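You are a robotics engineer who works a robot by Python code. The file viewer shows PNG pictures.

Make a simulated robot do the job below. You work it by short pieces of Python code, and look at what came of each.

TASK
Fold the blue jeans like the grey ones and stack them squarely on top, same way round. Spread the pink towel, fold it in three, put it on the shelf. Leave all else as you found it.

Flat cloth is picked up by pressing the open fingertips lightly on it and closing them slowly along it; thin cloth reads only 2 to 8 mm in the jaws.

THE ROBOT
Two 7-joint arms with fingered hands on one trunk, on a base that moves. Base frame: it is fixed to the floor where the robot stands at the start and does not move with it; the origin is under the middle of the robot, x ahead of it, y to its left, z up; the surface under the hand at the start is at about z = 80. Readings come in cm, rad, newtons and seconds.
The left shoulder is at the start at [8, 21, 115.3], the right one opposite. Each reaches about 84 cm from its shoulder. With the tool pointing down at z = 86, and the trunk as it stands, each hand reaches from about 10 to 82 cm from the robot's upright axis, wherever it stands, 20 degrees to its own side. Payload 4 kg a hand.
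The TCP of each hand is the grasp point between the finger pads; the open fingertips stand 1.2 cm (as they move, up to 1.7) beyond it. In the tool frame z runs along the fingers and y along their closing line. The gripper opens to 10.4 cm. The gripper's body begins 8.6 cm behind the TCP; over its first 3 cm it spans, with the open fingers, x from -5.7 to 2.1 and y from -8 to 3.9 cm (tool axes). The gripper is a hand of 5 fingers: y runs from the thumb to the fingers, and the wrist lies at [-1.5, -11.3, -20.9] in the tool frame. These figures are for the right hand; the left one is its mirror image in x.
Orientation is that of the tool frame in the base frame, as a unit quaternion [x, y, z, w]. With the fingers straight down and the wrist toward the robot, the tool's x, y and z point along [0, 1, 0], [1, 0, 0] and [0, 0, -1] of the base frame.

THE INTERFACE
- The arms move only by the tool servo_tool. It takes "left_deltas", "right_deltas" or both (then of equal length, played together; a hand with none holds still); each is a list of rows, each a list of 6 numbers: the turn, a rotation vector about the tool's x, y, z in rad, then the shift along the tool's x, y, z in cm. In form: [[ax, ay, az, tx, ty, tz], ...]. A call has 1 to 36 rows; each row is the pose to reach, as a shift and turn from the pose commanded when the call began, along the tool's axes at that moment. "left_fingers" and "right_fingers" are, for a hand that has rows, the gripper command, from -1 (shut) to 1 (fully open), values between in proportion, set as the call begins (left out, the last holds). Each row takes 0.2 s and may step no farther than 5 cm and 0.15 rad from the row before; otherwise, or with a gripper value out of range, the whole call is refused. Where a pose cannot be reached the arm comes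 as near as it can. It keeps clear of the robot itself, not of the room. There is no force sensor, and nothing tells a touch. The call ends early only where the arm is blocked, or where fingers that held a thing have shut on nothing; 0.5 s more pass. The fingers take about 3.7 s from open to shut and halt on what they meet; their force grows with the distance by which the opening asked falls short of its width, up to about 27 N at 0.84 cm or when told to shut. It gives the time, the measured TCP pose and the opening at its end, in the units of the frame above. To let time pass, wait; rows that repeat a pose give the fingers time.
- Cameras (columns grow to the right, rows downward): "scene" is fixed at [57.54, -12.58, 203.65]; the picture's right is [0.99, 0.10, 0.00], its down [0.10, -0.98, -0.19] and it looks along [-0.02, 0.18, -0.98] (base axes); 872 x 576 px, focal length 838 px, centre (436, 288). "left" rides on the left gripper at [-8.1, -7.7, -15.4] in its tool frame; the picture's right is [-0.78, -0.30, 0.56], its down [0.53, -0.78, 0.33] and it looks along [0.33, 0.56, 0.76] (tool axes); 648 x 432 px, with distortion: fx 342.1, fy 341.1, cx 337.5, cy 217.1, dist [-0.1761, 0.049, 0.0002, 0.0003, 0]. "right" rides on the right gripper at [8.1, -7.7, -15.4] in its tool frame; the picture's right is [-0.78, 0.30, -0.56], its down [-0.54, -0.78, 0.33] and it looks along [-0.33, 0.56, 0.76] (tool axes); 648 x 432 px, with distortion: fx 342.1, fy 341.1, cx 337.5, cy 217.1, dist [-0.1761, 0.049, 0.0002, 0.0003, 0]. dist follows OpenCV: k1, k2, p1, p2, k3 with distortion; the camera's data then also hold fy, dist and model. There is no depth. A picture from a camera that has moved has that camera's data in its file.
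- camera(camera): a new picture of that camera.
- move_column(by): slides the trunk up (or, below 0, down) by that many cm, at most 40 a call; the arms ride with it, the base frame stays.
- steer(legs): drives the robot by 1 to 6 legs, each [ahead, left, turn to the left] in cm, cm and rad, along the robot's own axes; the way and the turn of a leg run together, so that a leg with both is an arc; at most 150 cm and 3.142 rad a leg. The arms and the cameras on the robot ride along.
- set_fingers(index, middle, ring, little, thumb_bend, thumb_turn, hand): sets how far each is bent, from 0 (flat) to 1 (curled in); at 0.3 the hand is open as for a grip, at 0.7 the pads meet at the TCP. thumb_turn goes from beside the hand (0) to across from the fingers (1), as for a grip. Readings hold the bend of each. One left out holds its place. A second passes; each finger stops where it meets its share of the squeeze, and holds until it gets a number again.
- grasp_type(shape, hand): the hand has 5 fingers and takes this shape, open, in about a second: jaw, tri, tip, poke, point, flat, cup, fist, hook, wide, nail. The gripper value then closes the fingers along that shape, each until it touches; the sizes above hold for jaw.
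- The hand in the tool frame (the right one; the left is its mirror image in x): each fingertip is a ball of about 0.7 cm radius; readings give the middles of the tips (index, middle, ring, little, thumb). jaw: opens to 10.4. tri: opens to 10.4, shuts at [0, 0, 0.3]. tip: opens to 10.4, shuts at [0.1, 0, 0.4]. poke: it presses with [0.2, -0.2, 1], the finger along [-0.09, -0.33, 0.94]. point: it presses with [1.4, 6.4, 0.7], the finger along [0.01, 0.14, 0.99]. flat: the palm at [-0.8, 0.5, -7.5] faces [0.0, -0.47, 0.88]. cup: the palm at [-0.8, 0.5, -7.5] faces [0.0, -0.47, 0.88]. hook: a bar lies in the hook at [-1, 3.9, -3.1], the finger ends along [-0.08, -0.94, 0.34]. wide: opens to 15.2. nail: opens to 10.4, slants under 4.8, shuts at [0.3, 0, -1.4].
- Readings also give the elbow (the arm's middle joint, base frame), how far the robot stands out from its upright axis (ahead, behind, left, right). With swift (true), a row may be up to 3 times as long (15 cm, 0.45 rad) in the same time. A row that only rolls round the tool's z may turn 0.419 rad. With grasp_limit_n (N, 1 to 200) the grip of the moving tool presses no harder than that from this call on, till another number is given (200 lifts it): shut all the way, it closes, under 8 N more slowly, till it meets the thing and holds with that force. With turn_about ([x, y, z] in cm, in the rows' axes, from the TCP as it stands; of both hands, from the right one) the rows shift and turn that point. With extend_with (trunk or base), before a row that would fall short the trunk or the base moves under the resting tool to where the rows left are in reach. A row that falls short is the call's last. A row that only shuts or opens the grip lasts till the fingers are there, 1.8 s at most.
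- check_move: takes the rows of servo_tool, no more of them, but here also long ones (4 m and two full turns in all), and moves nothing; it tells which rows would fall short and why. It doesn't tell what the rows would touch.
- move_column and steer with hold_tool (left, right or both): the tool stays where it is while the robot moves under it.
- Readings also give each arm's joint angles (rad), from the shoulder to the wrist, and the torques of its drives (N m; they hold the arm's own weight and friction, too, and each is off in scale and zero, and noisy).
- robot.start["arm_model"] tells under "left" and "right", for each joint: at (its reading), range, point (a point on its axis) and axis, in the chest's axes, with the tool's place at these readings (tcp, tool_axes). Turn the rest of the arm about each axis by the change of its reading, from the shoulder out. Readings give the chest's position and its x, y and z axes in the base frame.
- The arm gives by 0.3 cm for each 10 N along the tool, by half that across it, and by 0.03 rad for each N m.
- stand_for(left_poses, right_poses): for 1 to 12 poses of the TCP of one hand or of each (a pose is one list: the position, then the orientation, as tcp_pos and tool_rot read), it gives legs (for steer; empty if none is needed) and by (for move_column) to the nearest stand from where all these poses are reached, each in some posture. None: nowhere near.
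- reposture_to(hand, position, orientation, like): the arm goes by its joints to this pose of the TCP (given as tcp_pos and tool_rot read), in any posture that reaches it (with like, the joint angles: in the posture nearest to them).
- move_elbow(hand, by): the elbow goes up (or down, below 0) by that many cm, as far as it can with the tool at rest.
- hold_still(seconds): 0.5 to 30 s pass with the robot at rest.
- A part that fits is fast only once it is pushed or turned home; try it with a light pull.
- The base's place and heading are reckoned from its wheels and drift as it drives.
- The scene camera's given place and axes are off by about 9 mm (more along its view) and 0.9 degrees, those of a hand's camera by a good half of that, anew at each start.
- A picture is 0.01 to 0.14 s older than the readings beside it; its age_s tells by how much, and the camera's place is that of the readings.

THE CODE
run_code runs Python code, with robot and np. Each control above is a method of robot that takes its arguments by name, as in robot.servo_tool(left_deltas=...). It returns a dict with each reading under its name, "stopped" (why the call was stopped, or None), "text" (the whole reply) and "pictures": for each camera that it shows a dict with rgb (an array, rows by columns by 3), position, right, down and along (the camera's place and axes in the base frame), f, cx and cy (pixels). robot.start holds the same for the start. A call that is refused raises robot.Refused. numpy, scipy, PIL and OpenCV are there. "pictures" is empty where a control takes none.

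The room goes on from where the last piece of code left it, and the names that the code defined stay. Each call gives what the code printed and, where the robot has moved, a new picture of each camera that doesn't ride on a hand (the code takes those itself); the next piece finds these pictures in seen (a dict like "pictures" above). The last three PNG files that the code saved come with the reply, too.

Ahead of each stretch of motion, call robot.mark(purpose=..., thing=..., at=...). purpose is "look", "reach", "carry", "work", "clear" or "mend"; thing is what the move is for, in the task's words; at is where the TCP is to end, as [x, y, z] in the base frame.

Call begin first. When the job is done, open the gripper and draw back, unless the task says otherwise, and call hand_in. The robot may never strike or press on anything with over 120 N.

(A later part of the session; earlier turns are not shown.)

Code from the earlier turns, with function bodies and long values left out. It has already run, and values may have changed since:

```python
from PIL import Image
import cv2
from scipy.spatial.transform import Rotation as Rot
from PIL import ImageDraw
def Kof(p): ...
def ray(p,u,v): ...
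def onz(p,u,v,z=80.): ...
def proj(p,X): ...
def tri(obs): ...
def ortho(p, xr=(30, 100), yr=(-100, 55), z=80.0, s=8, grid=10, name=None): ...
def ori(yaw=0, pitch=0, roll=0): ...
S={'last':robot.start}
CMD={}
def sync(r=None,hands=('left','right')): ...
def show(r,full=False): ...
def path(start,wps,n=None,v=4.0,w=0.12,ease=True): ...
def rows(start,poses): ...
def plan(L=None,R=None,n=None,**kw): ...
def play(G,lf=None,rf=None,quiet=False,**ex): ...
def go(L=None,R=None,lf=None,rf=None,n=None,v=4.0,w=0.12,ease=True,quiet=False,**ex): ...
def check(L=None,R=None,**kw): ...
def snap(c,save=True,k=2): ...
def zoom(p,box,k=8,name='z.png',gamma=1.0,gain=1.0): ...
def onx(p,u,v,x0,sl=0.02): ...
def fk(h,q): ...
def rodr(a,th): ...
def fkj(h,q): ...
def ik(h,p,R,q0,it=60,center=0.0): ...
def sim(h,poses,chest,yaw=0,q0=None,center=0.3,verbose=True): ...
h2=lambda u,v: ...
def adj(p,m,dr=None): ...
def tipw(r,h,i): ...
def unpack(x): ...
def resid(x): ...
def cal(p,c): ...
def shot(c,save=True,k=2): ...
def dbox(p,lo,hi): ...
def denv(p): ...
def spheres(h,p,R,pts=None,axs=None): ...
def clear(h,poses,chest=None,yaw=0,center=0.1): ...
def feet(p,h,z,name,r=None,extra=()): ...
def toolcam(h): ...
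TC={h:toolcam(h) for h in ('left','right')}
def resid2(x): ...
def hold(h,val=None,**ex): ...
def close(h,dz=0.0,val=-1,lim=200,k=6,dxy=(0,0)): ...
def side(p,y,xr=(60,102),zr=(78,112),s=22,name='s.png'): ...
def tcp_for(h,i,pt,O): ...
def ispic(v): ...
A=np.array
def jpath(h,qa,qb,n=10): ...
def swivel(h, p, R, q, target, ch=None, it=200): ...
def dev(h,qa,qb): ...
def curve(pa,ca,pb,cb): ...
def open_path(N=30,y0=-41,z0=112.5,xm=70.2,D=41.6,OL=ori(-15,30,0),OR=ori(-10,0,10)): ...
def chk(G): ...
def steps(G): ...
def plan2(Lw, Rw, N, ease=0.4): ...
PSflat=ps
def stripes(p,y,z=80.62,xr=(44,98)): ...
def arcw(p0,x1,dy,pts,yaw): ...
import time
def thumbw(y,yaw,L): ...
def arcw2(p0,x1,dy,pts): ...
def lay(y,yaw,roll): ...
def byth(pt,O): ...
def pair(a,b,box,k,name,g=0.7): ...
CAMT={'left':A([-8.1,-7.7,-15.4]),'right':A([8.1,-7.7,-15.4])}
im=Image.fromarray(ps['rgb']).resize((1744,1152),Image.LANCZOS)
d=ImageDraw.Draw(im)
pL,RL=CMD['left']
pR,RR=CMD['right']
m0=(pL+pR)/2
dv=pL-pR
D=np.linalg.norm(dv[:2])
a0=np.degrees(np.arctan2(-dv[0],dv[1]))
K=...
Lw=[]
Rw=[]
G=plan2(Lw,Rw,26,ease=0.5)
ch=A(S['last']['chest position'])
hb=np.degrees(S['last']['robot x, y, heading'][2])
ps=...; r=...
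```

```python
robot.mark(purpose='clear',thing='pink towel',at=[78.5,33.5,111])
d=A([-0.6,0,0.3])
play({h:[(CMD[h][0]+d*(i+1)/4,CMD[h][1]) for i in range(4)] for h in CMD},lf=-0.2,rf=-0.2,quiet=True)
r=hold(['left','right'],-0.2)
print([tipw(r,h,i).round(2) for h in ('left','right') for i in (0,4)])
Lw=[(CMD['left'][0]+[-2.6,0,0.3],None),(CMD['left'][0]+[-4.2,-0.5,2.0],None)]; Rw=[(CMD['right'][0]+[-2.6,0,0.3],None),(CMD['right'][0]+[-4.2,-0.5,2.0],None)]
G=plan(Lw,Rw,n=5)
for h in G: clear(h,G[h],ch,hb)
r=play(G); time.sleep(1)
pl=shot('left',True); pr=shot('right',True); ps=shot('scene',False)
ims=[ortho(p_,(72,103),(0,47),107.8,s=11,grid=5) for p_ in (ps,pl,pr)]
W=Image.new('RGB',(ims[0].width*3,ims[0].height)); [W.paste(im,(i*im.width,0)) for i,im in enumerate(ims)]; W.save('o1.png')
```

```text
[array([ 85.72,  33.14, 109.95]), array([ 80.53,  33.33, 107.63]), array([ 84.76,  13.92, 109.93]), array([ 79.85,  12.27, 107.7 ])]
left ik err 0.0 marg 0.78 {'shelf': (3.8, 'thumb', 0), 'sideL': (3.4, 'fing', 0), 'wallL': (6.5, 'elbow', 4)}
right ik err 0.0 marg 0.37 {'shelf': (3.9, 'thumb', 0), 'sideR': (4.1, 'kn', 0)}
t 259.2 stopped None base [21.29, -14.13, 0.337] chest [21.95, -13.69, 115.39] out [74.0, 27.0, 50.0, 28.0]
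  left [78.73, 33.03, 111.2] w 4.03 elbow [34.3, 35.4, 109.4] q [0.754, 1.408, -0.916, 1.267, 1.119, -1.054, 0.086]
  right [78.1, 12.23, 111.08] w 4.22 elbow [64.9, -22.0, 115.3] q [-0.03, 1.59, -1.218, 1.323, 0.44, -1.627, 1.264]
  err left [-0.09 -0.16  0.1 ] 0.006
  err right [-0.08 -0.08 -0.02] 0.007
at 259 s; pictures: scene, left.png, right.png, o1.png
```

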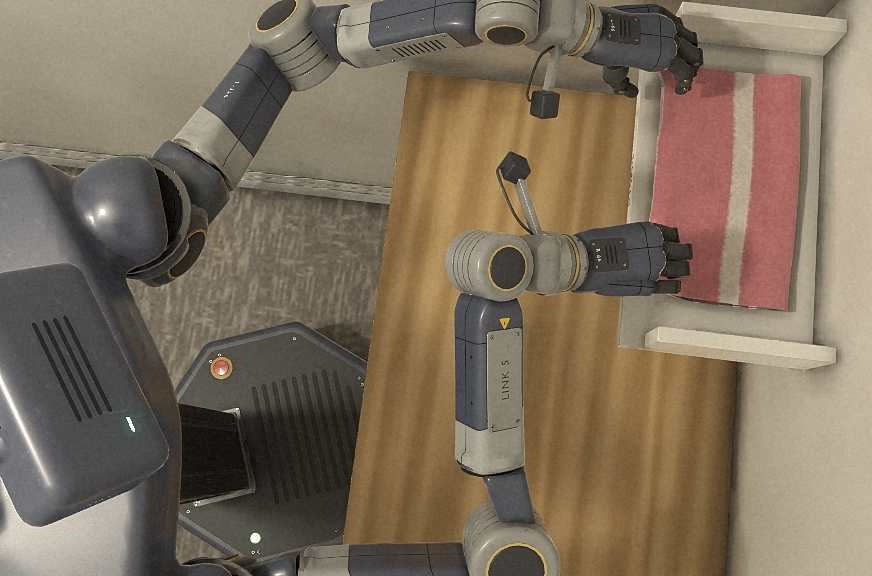

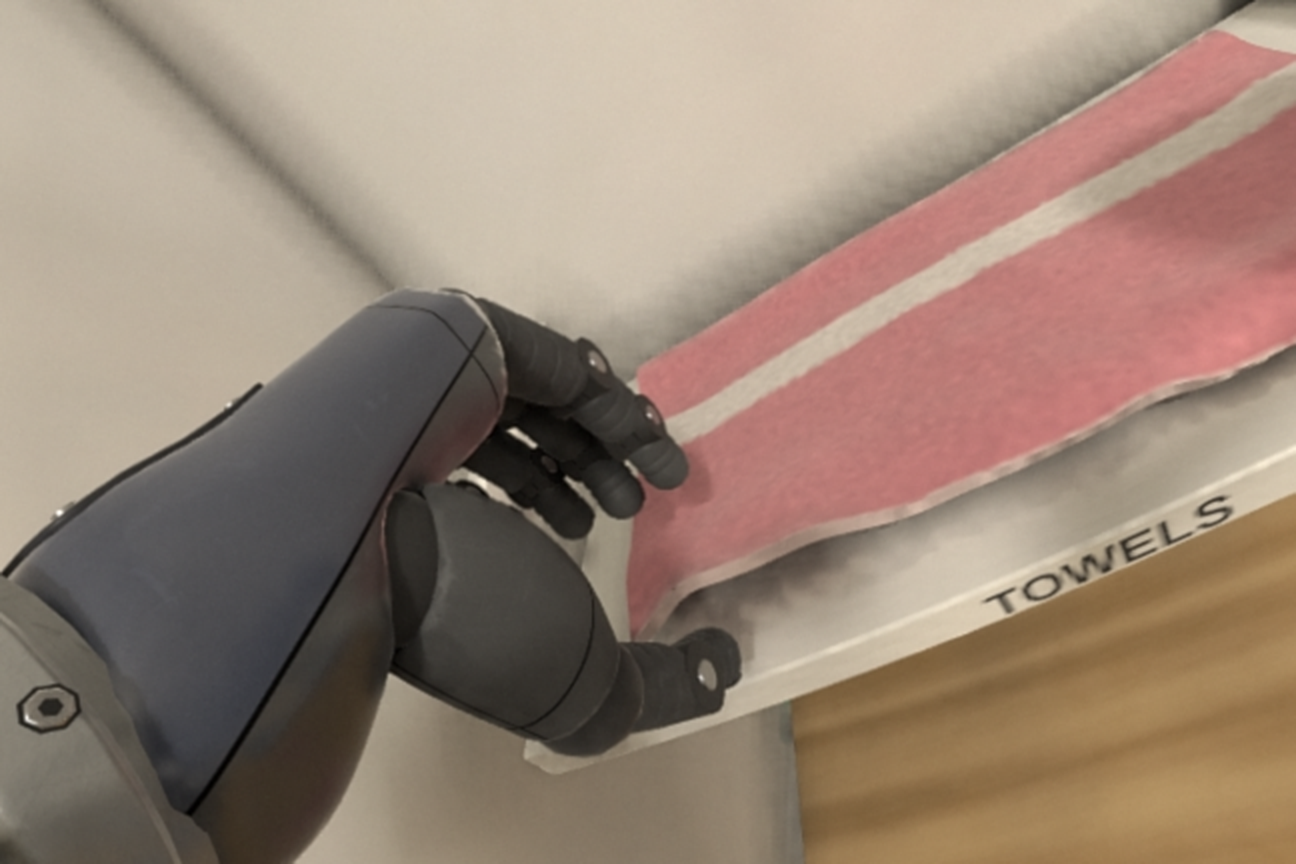

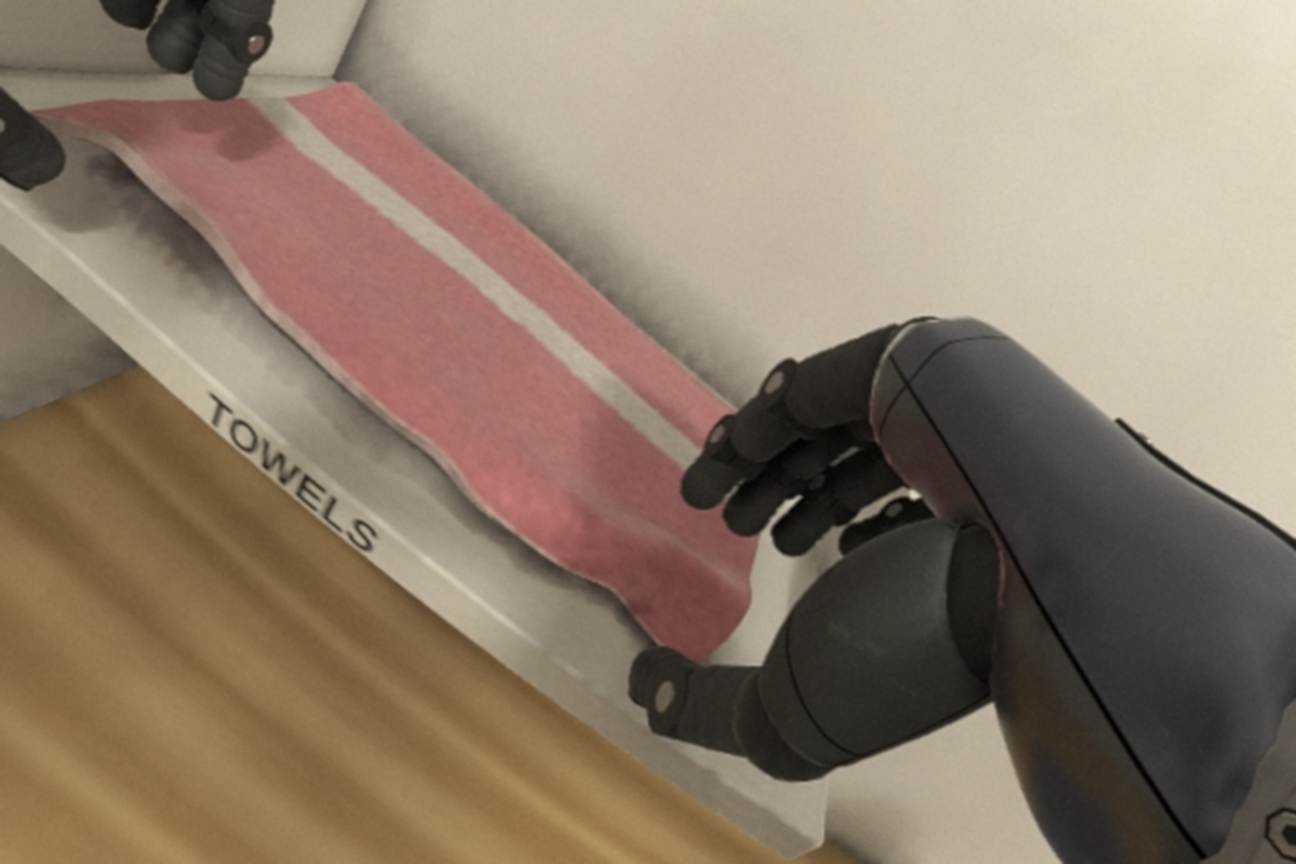

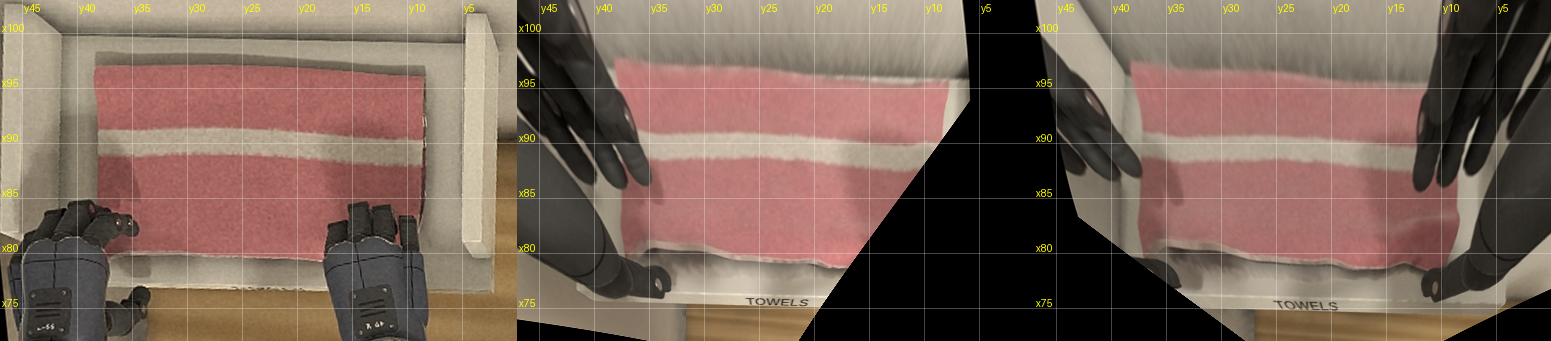

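```python
Lw=[(A([72,28,111.5]),ori(6,26,0)),(A([66,19,101.]),ori(6,28,0))]; Rw=[(A([72,5,111.5]),ori(10,22,2)),(A([69,-8,101.]),ori(10,18,0))]
G=plan(Lw,Rw,v=3.2)
for h in G: clear(h,G[h],ch,hb)
sh=ch+Rot.from_euler('z',hb,degrees=True).apply([7.74,21,0]); wy=[]
for p,R in G['left']:
    w=p+R.apply([1.5,-11.3,-20.9]); dd=np.linalg.norm(w-sh); wy.append((w[1]+sh[1])/2+np.sqrt(30.1**2-dd*dd/4)*np.sqrt(1-((w-sh)[1]/dd)**2)+6.5)
print('worst elbow y',round(max(wy),1))
if max(wy)<45.5 and chk(G):
    robot.mark(purpose='clear',thing='pink towel',at=[66,19,101])
    r=play(G,lf=1,rf=1); show(r,True)
    pl=shot('left',True); pr=shot('right',True); ps=shot('scene',False)
    ortho(ps,(72,103),(0,47),107.8,s=24,grid=5,name='o1.png')
```

```text
left ik err 0.0 marg 0.44 {'shelf': (7.0, 'fing', 8), 'sideL': (6.3, 'fing', 0), 'wallL': (4.7, 'elbow', 3)}
right ik err 0.0 marg 0.24 {'shelf': (6.8, 'fing', 6), 'sideR': (4.6, 'fing', 1)}
worst elbow y 45.3
9 rows: every row is in reach
t 262.2 stopped None base [21.29, -14.13, 0.337] chest [21.89, -13.8, 115.2] out [60.0, 27.0, 51.0, 45.0]
  left [66.01, 18.87, 101.02] w 9.77 elbow [25.3, 33.21, 98.3] q [1.03, 0.993, -1.253, 2.128, 0.536, -1.157, 0.609]
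  right [68.99, -8.04, 100.99] w 10.39 elbow [64.9, -39.9, 116.6] q [0.572, 1.621, -1.497, 2.178, 0.693, -1.752, 1.663]
  err left [ 0.01 -0.13  0.02] 0.005
  err right [-0.01 -0.04 -0.01] 0.007
t 262.2 stopped None base [21.29, -14.13, 0.337] chest [21.89, -13.8, 115.2] out [60.0, 27.0, 51.0, 45.0]
  left [66.01, 18.87, 101.02] w 9.77 elbow [25.3, 33.21, 98.3] q [1.03, 0.993, -1.253, 2.128, 0.536, -1.157, 0.609]
    tips [[-0.65, 5.96, 0.24], [1.06, 5.86, 0.42], [2.78, 6.01, 0.02], [4.32, 5.55, -1.8], [0.02, -5.99, 0.17]] bend [0.3, 0.3, 0.3, 0.32, 0.34, 0.97] tau [1.28, 9.06, 4.11, 2.72, -0.54, 0.76, -0.03]
  right [68.99, -8.04, 100.99] w 10.39 elbow [64.9, -39.9, 116.6] q [0.572, 1.621, -1.497, 2.178, 0.693, -1.752, 1.663]
    tips [[0.58, 5.78, 0.29], [-1.06, 5.92, 0.41], [-2.82, 6.03, 0.0], [-4.2, 5.47, -1.72], [0.01, -5.99, 0.19]] bend [0.3, 0.3, 0.3, 0.34, 0.33, 0.97] tau [0.14, 9.31, 3.85, -0.16, -1.12, -0.19, 0.09]
at 264 s; pictures: scene, left.png, right.png, o1.png
```

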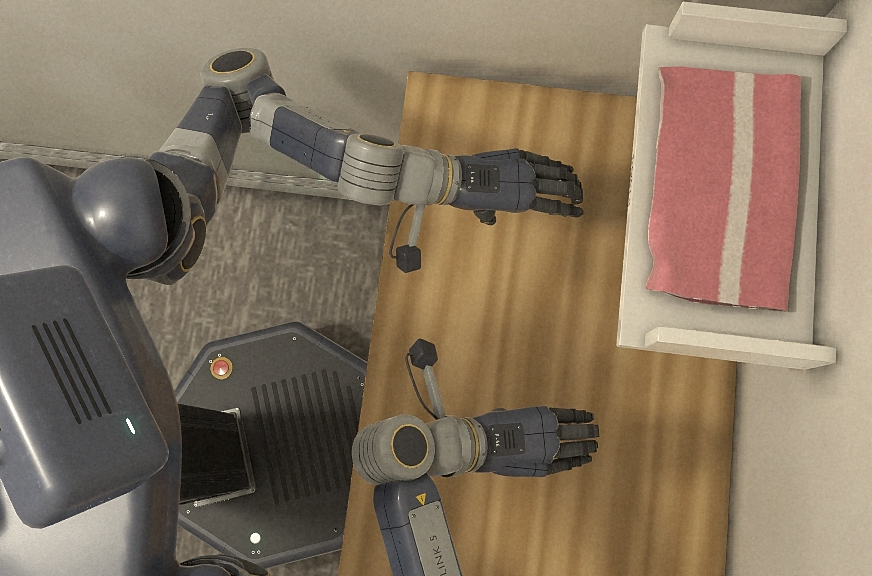

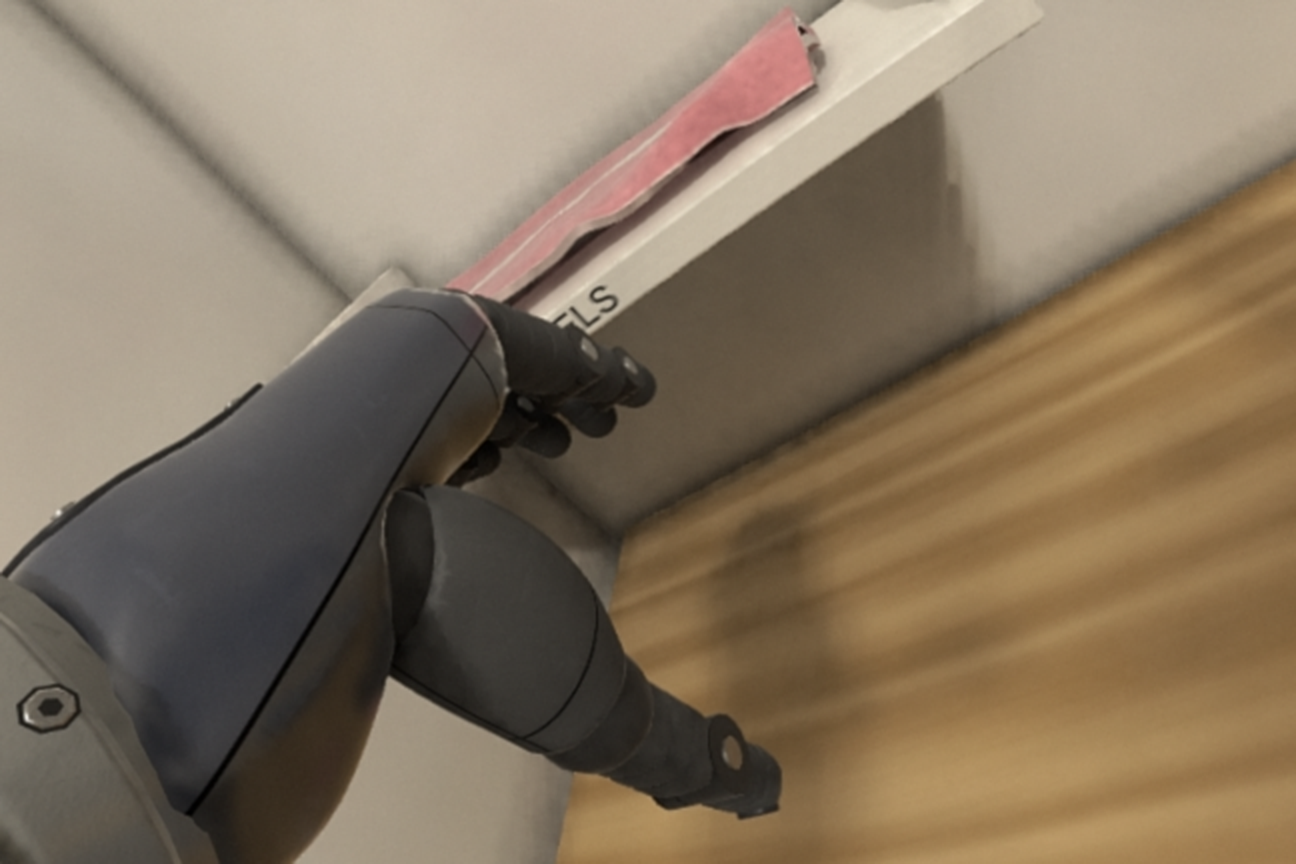

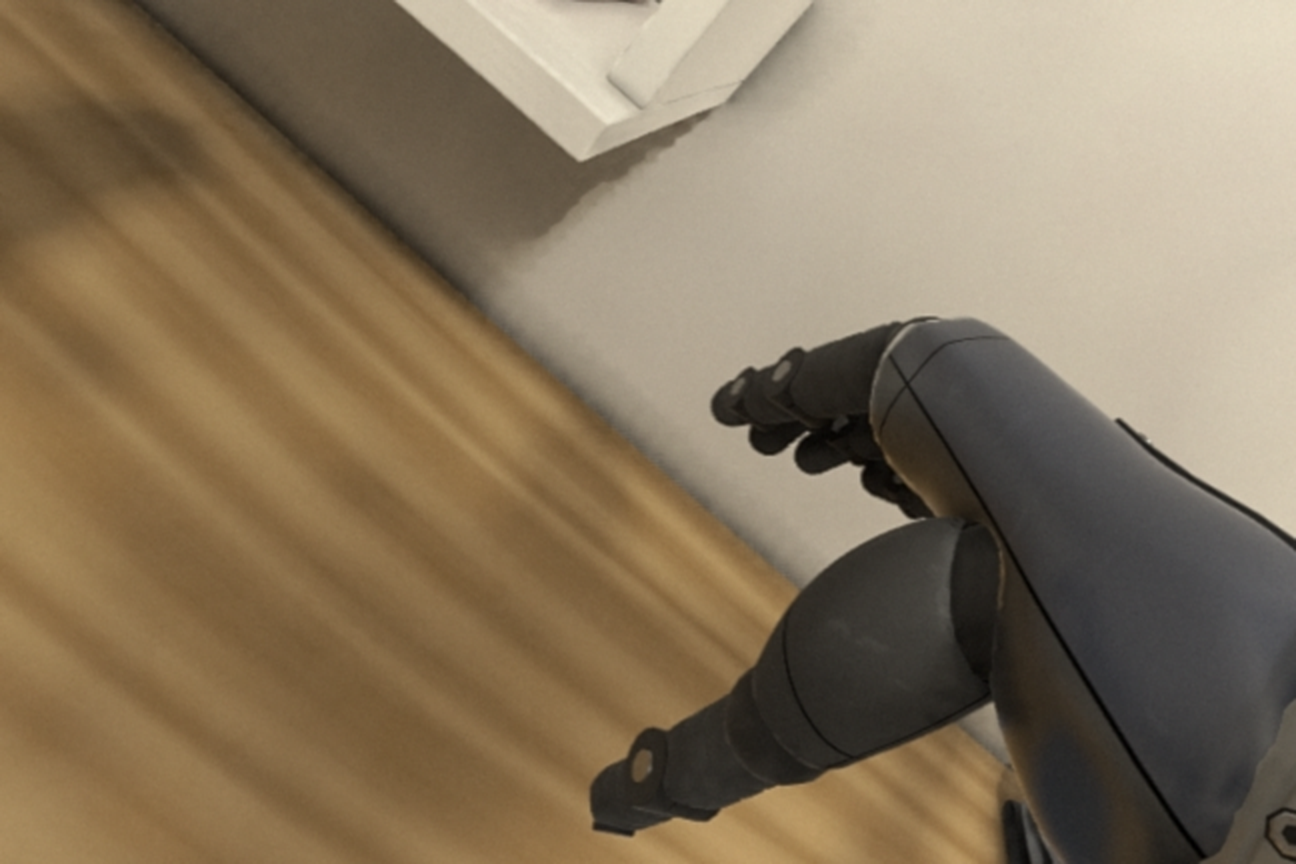

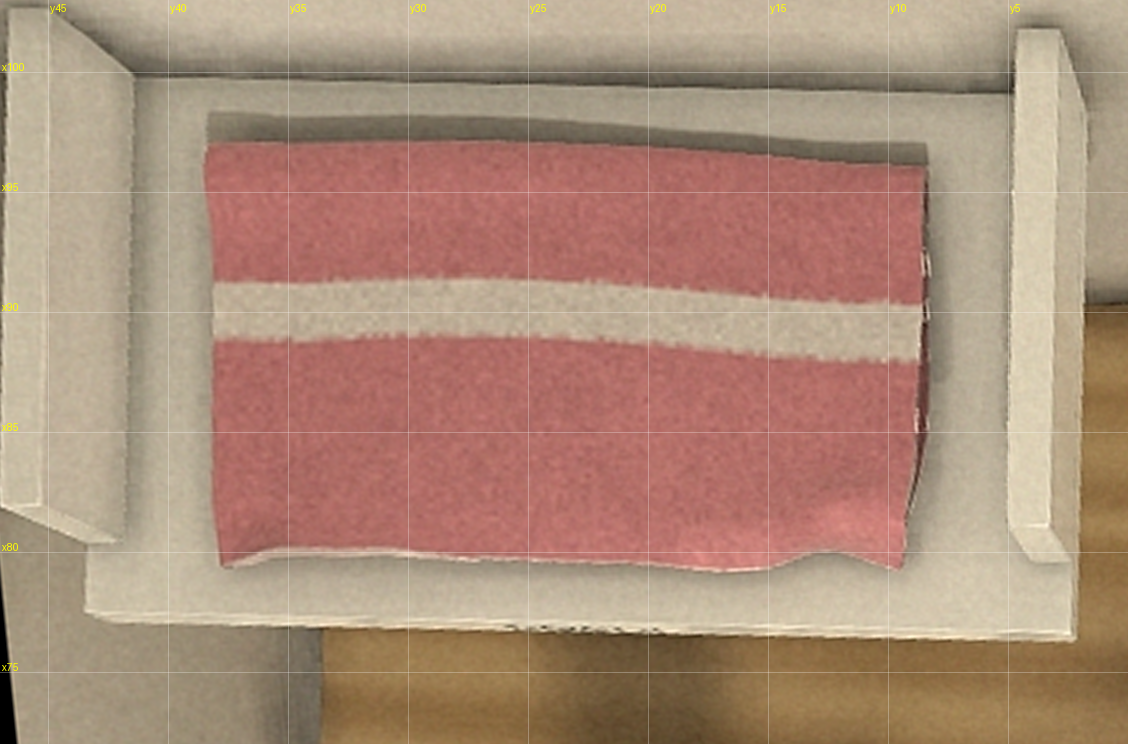

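```python
zoom(pl,(300,0,440,100),k=10,name='z1.png',gamma=0.8)
zoom(ps,(630,220,810,330),k=8,name='z2.png',gamma=0.8)
# elevation of the front as seen by the left camera, on the plane x=81.5
ys=np.arange(34,2,-1/40); zs=np.arange(113,103,-1/40); Y,Z=np.meshgrid(ys,zs); u,v=proj(pl,np.stack([np.full_like(Y,81.5),Y,Z],-1))
im=Image.fromarray(cv2.remap(np.ascontiguousarray(pl['rgb']),u.astype(np.float32),v.astype(np.float32),cv2.INTER_CUBIC)); d=ImageDraw.Draw(im,'RGBA')
for z in range(104,113): d.line([(0,(113-z)*40),(im.width,(113-z)*40)],fill=(255,255,255,60)); d.text((2,(113-z)*40-11),f'z{z}',fill='yellow')
for y in range(5,34,5): d.text(((34-y)*40,2),f'y{y}',fill='yellow')
im.save('z3.png'); print(np.round(pl['position'],1))
```

```text
[ 53.    9.5 110.7]
at 264 s; pictures: z1.png, z2.png, z3.png
```

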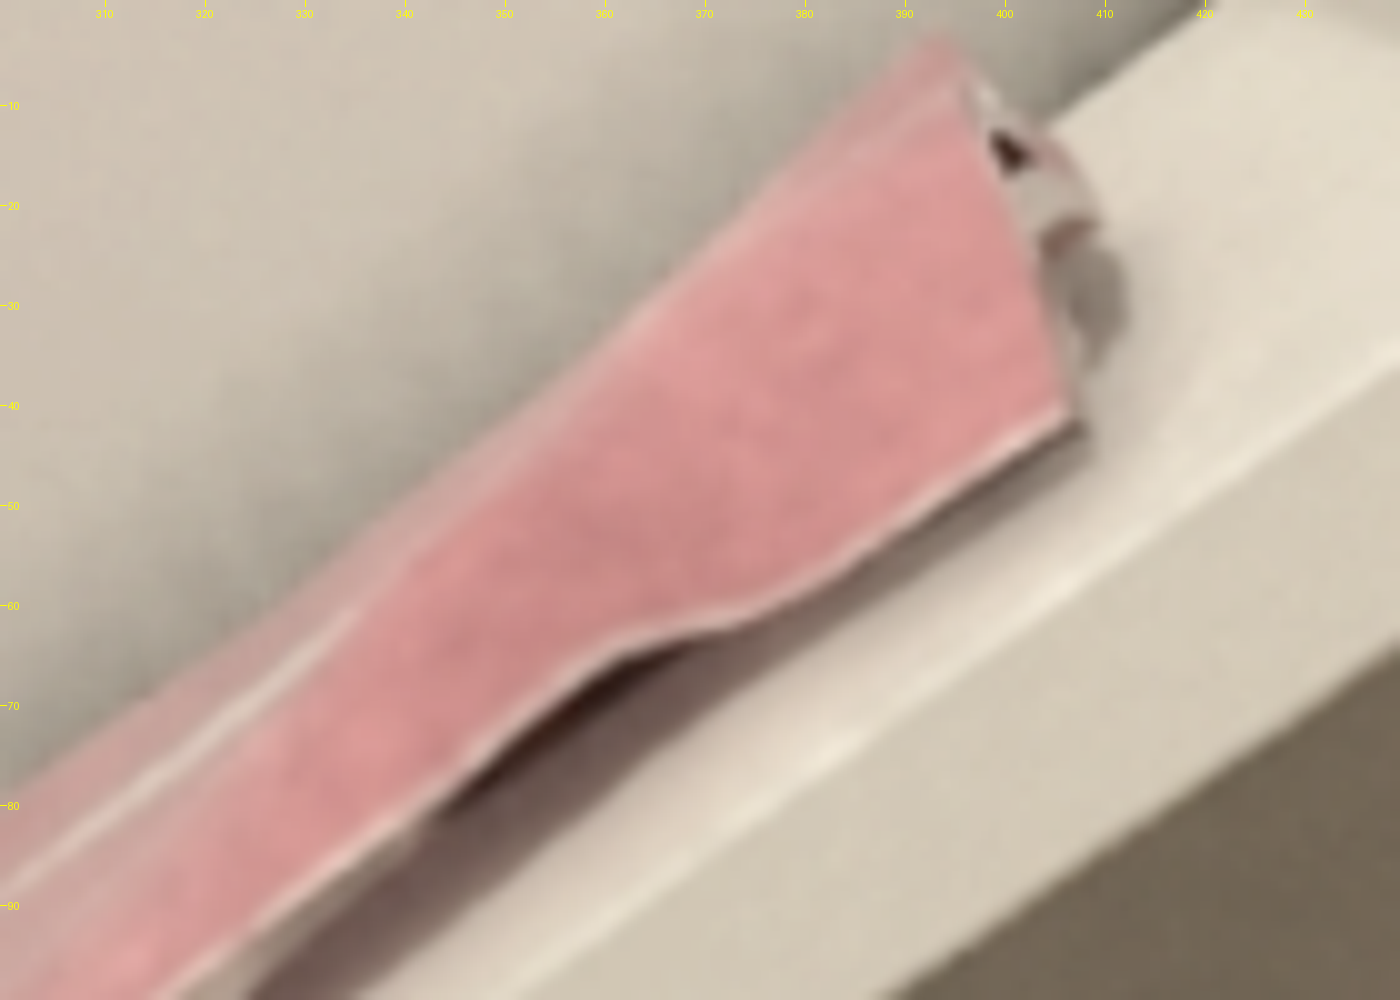

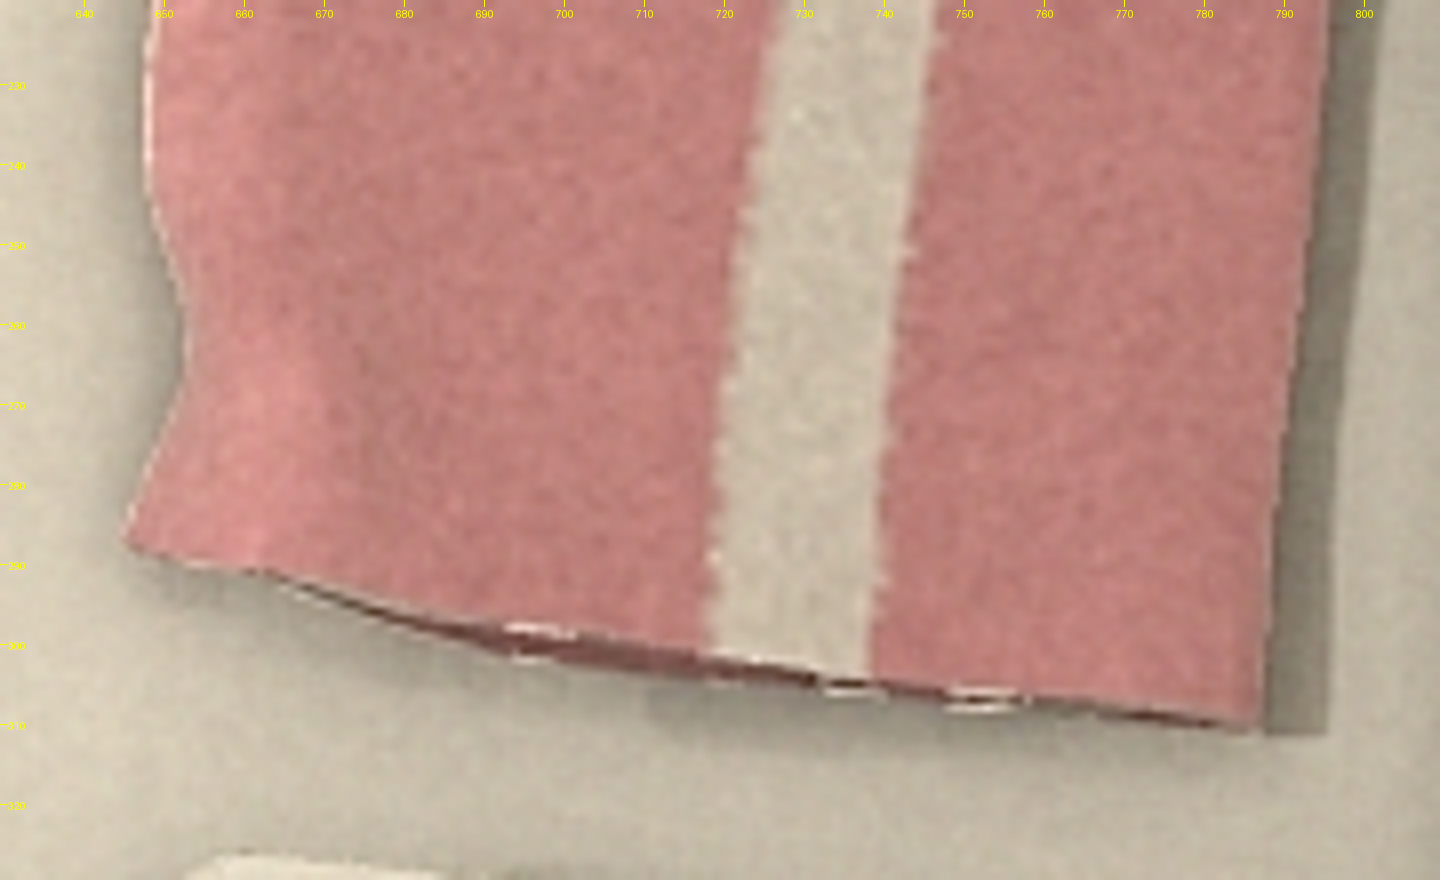

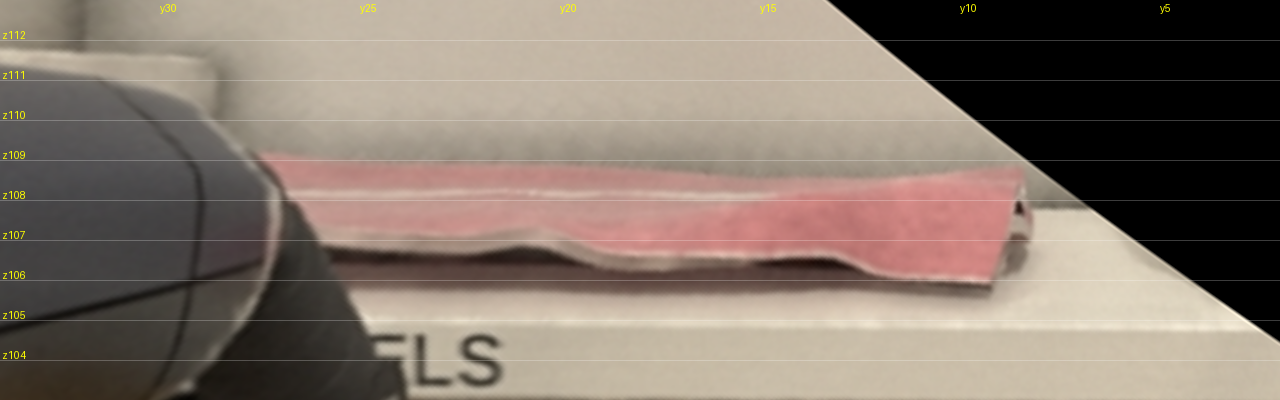

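Request:
hand_in()

```text
Handed in.
```

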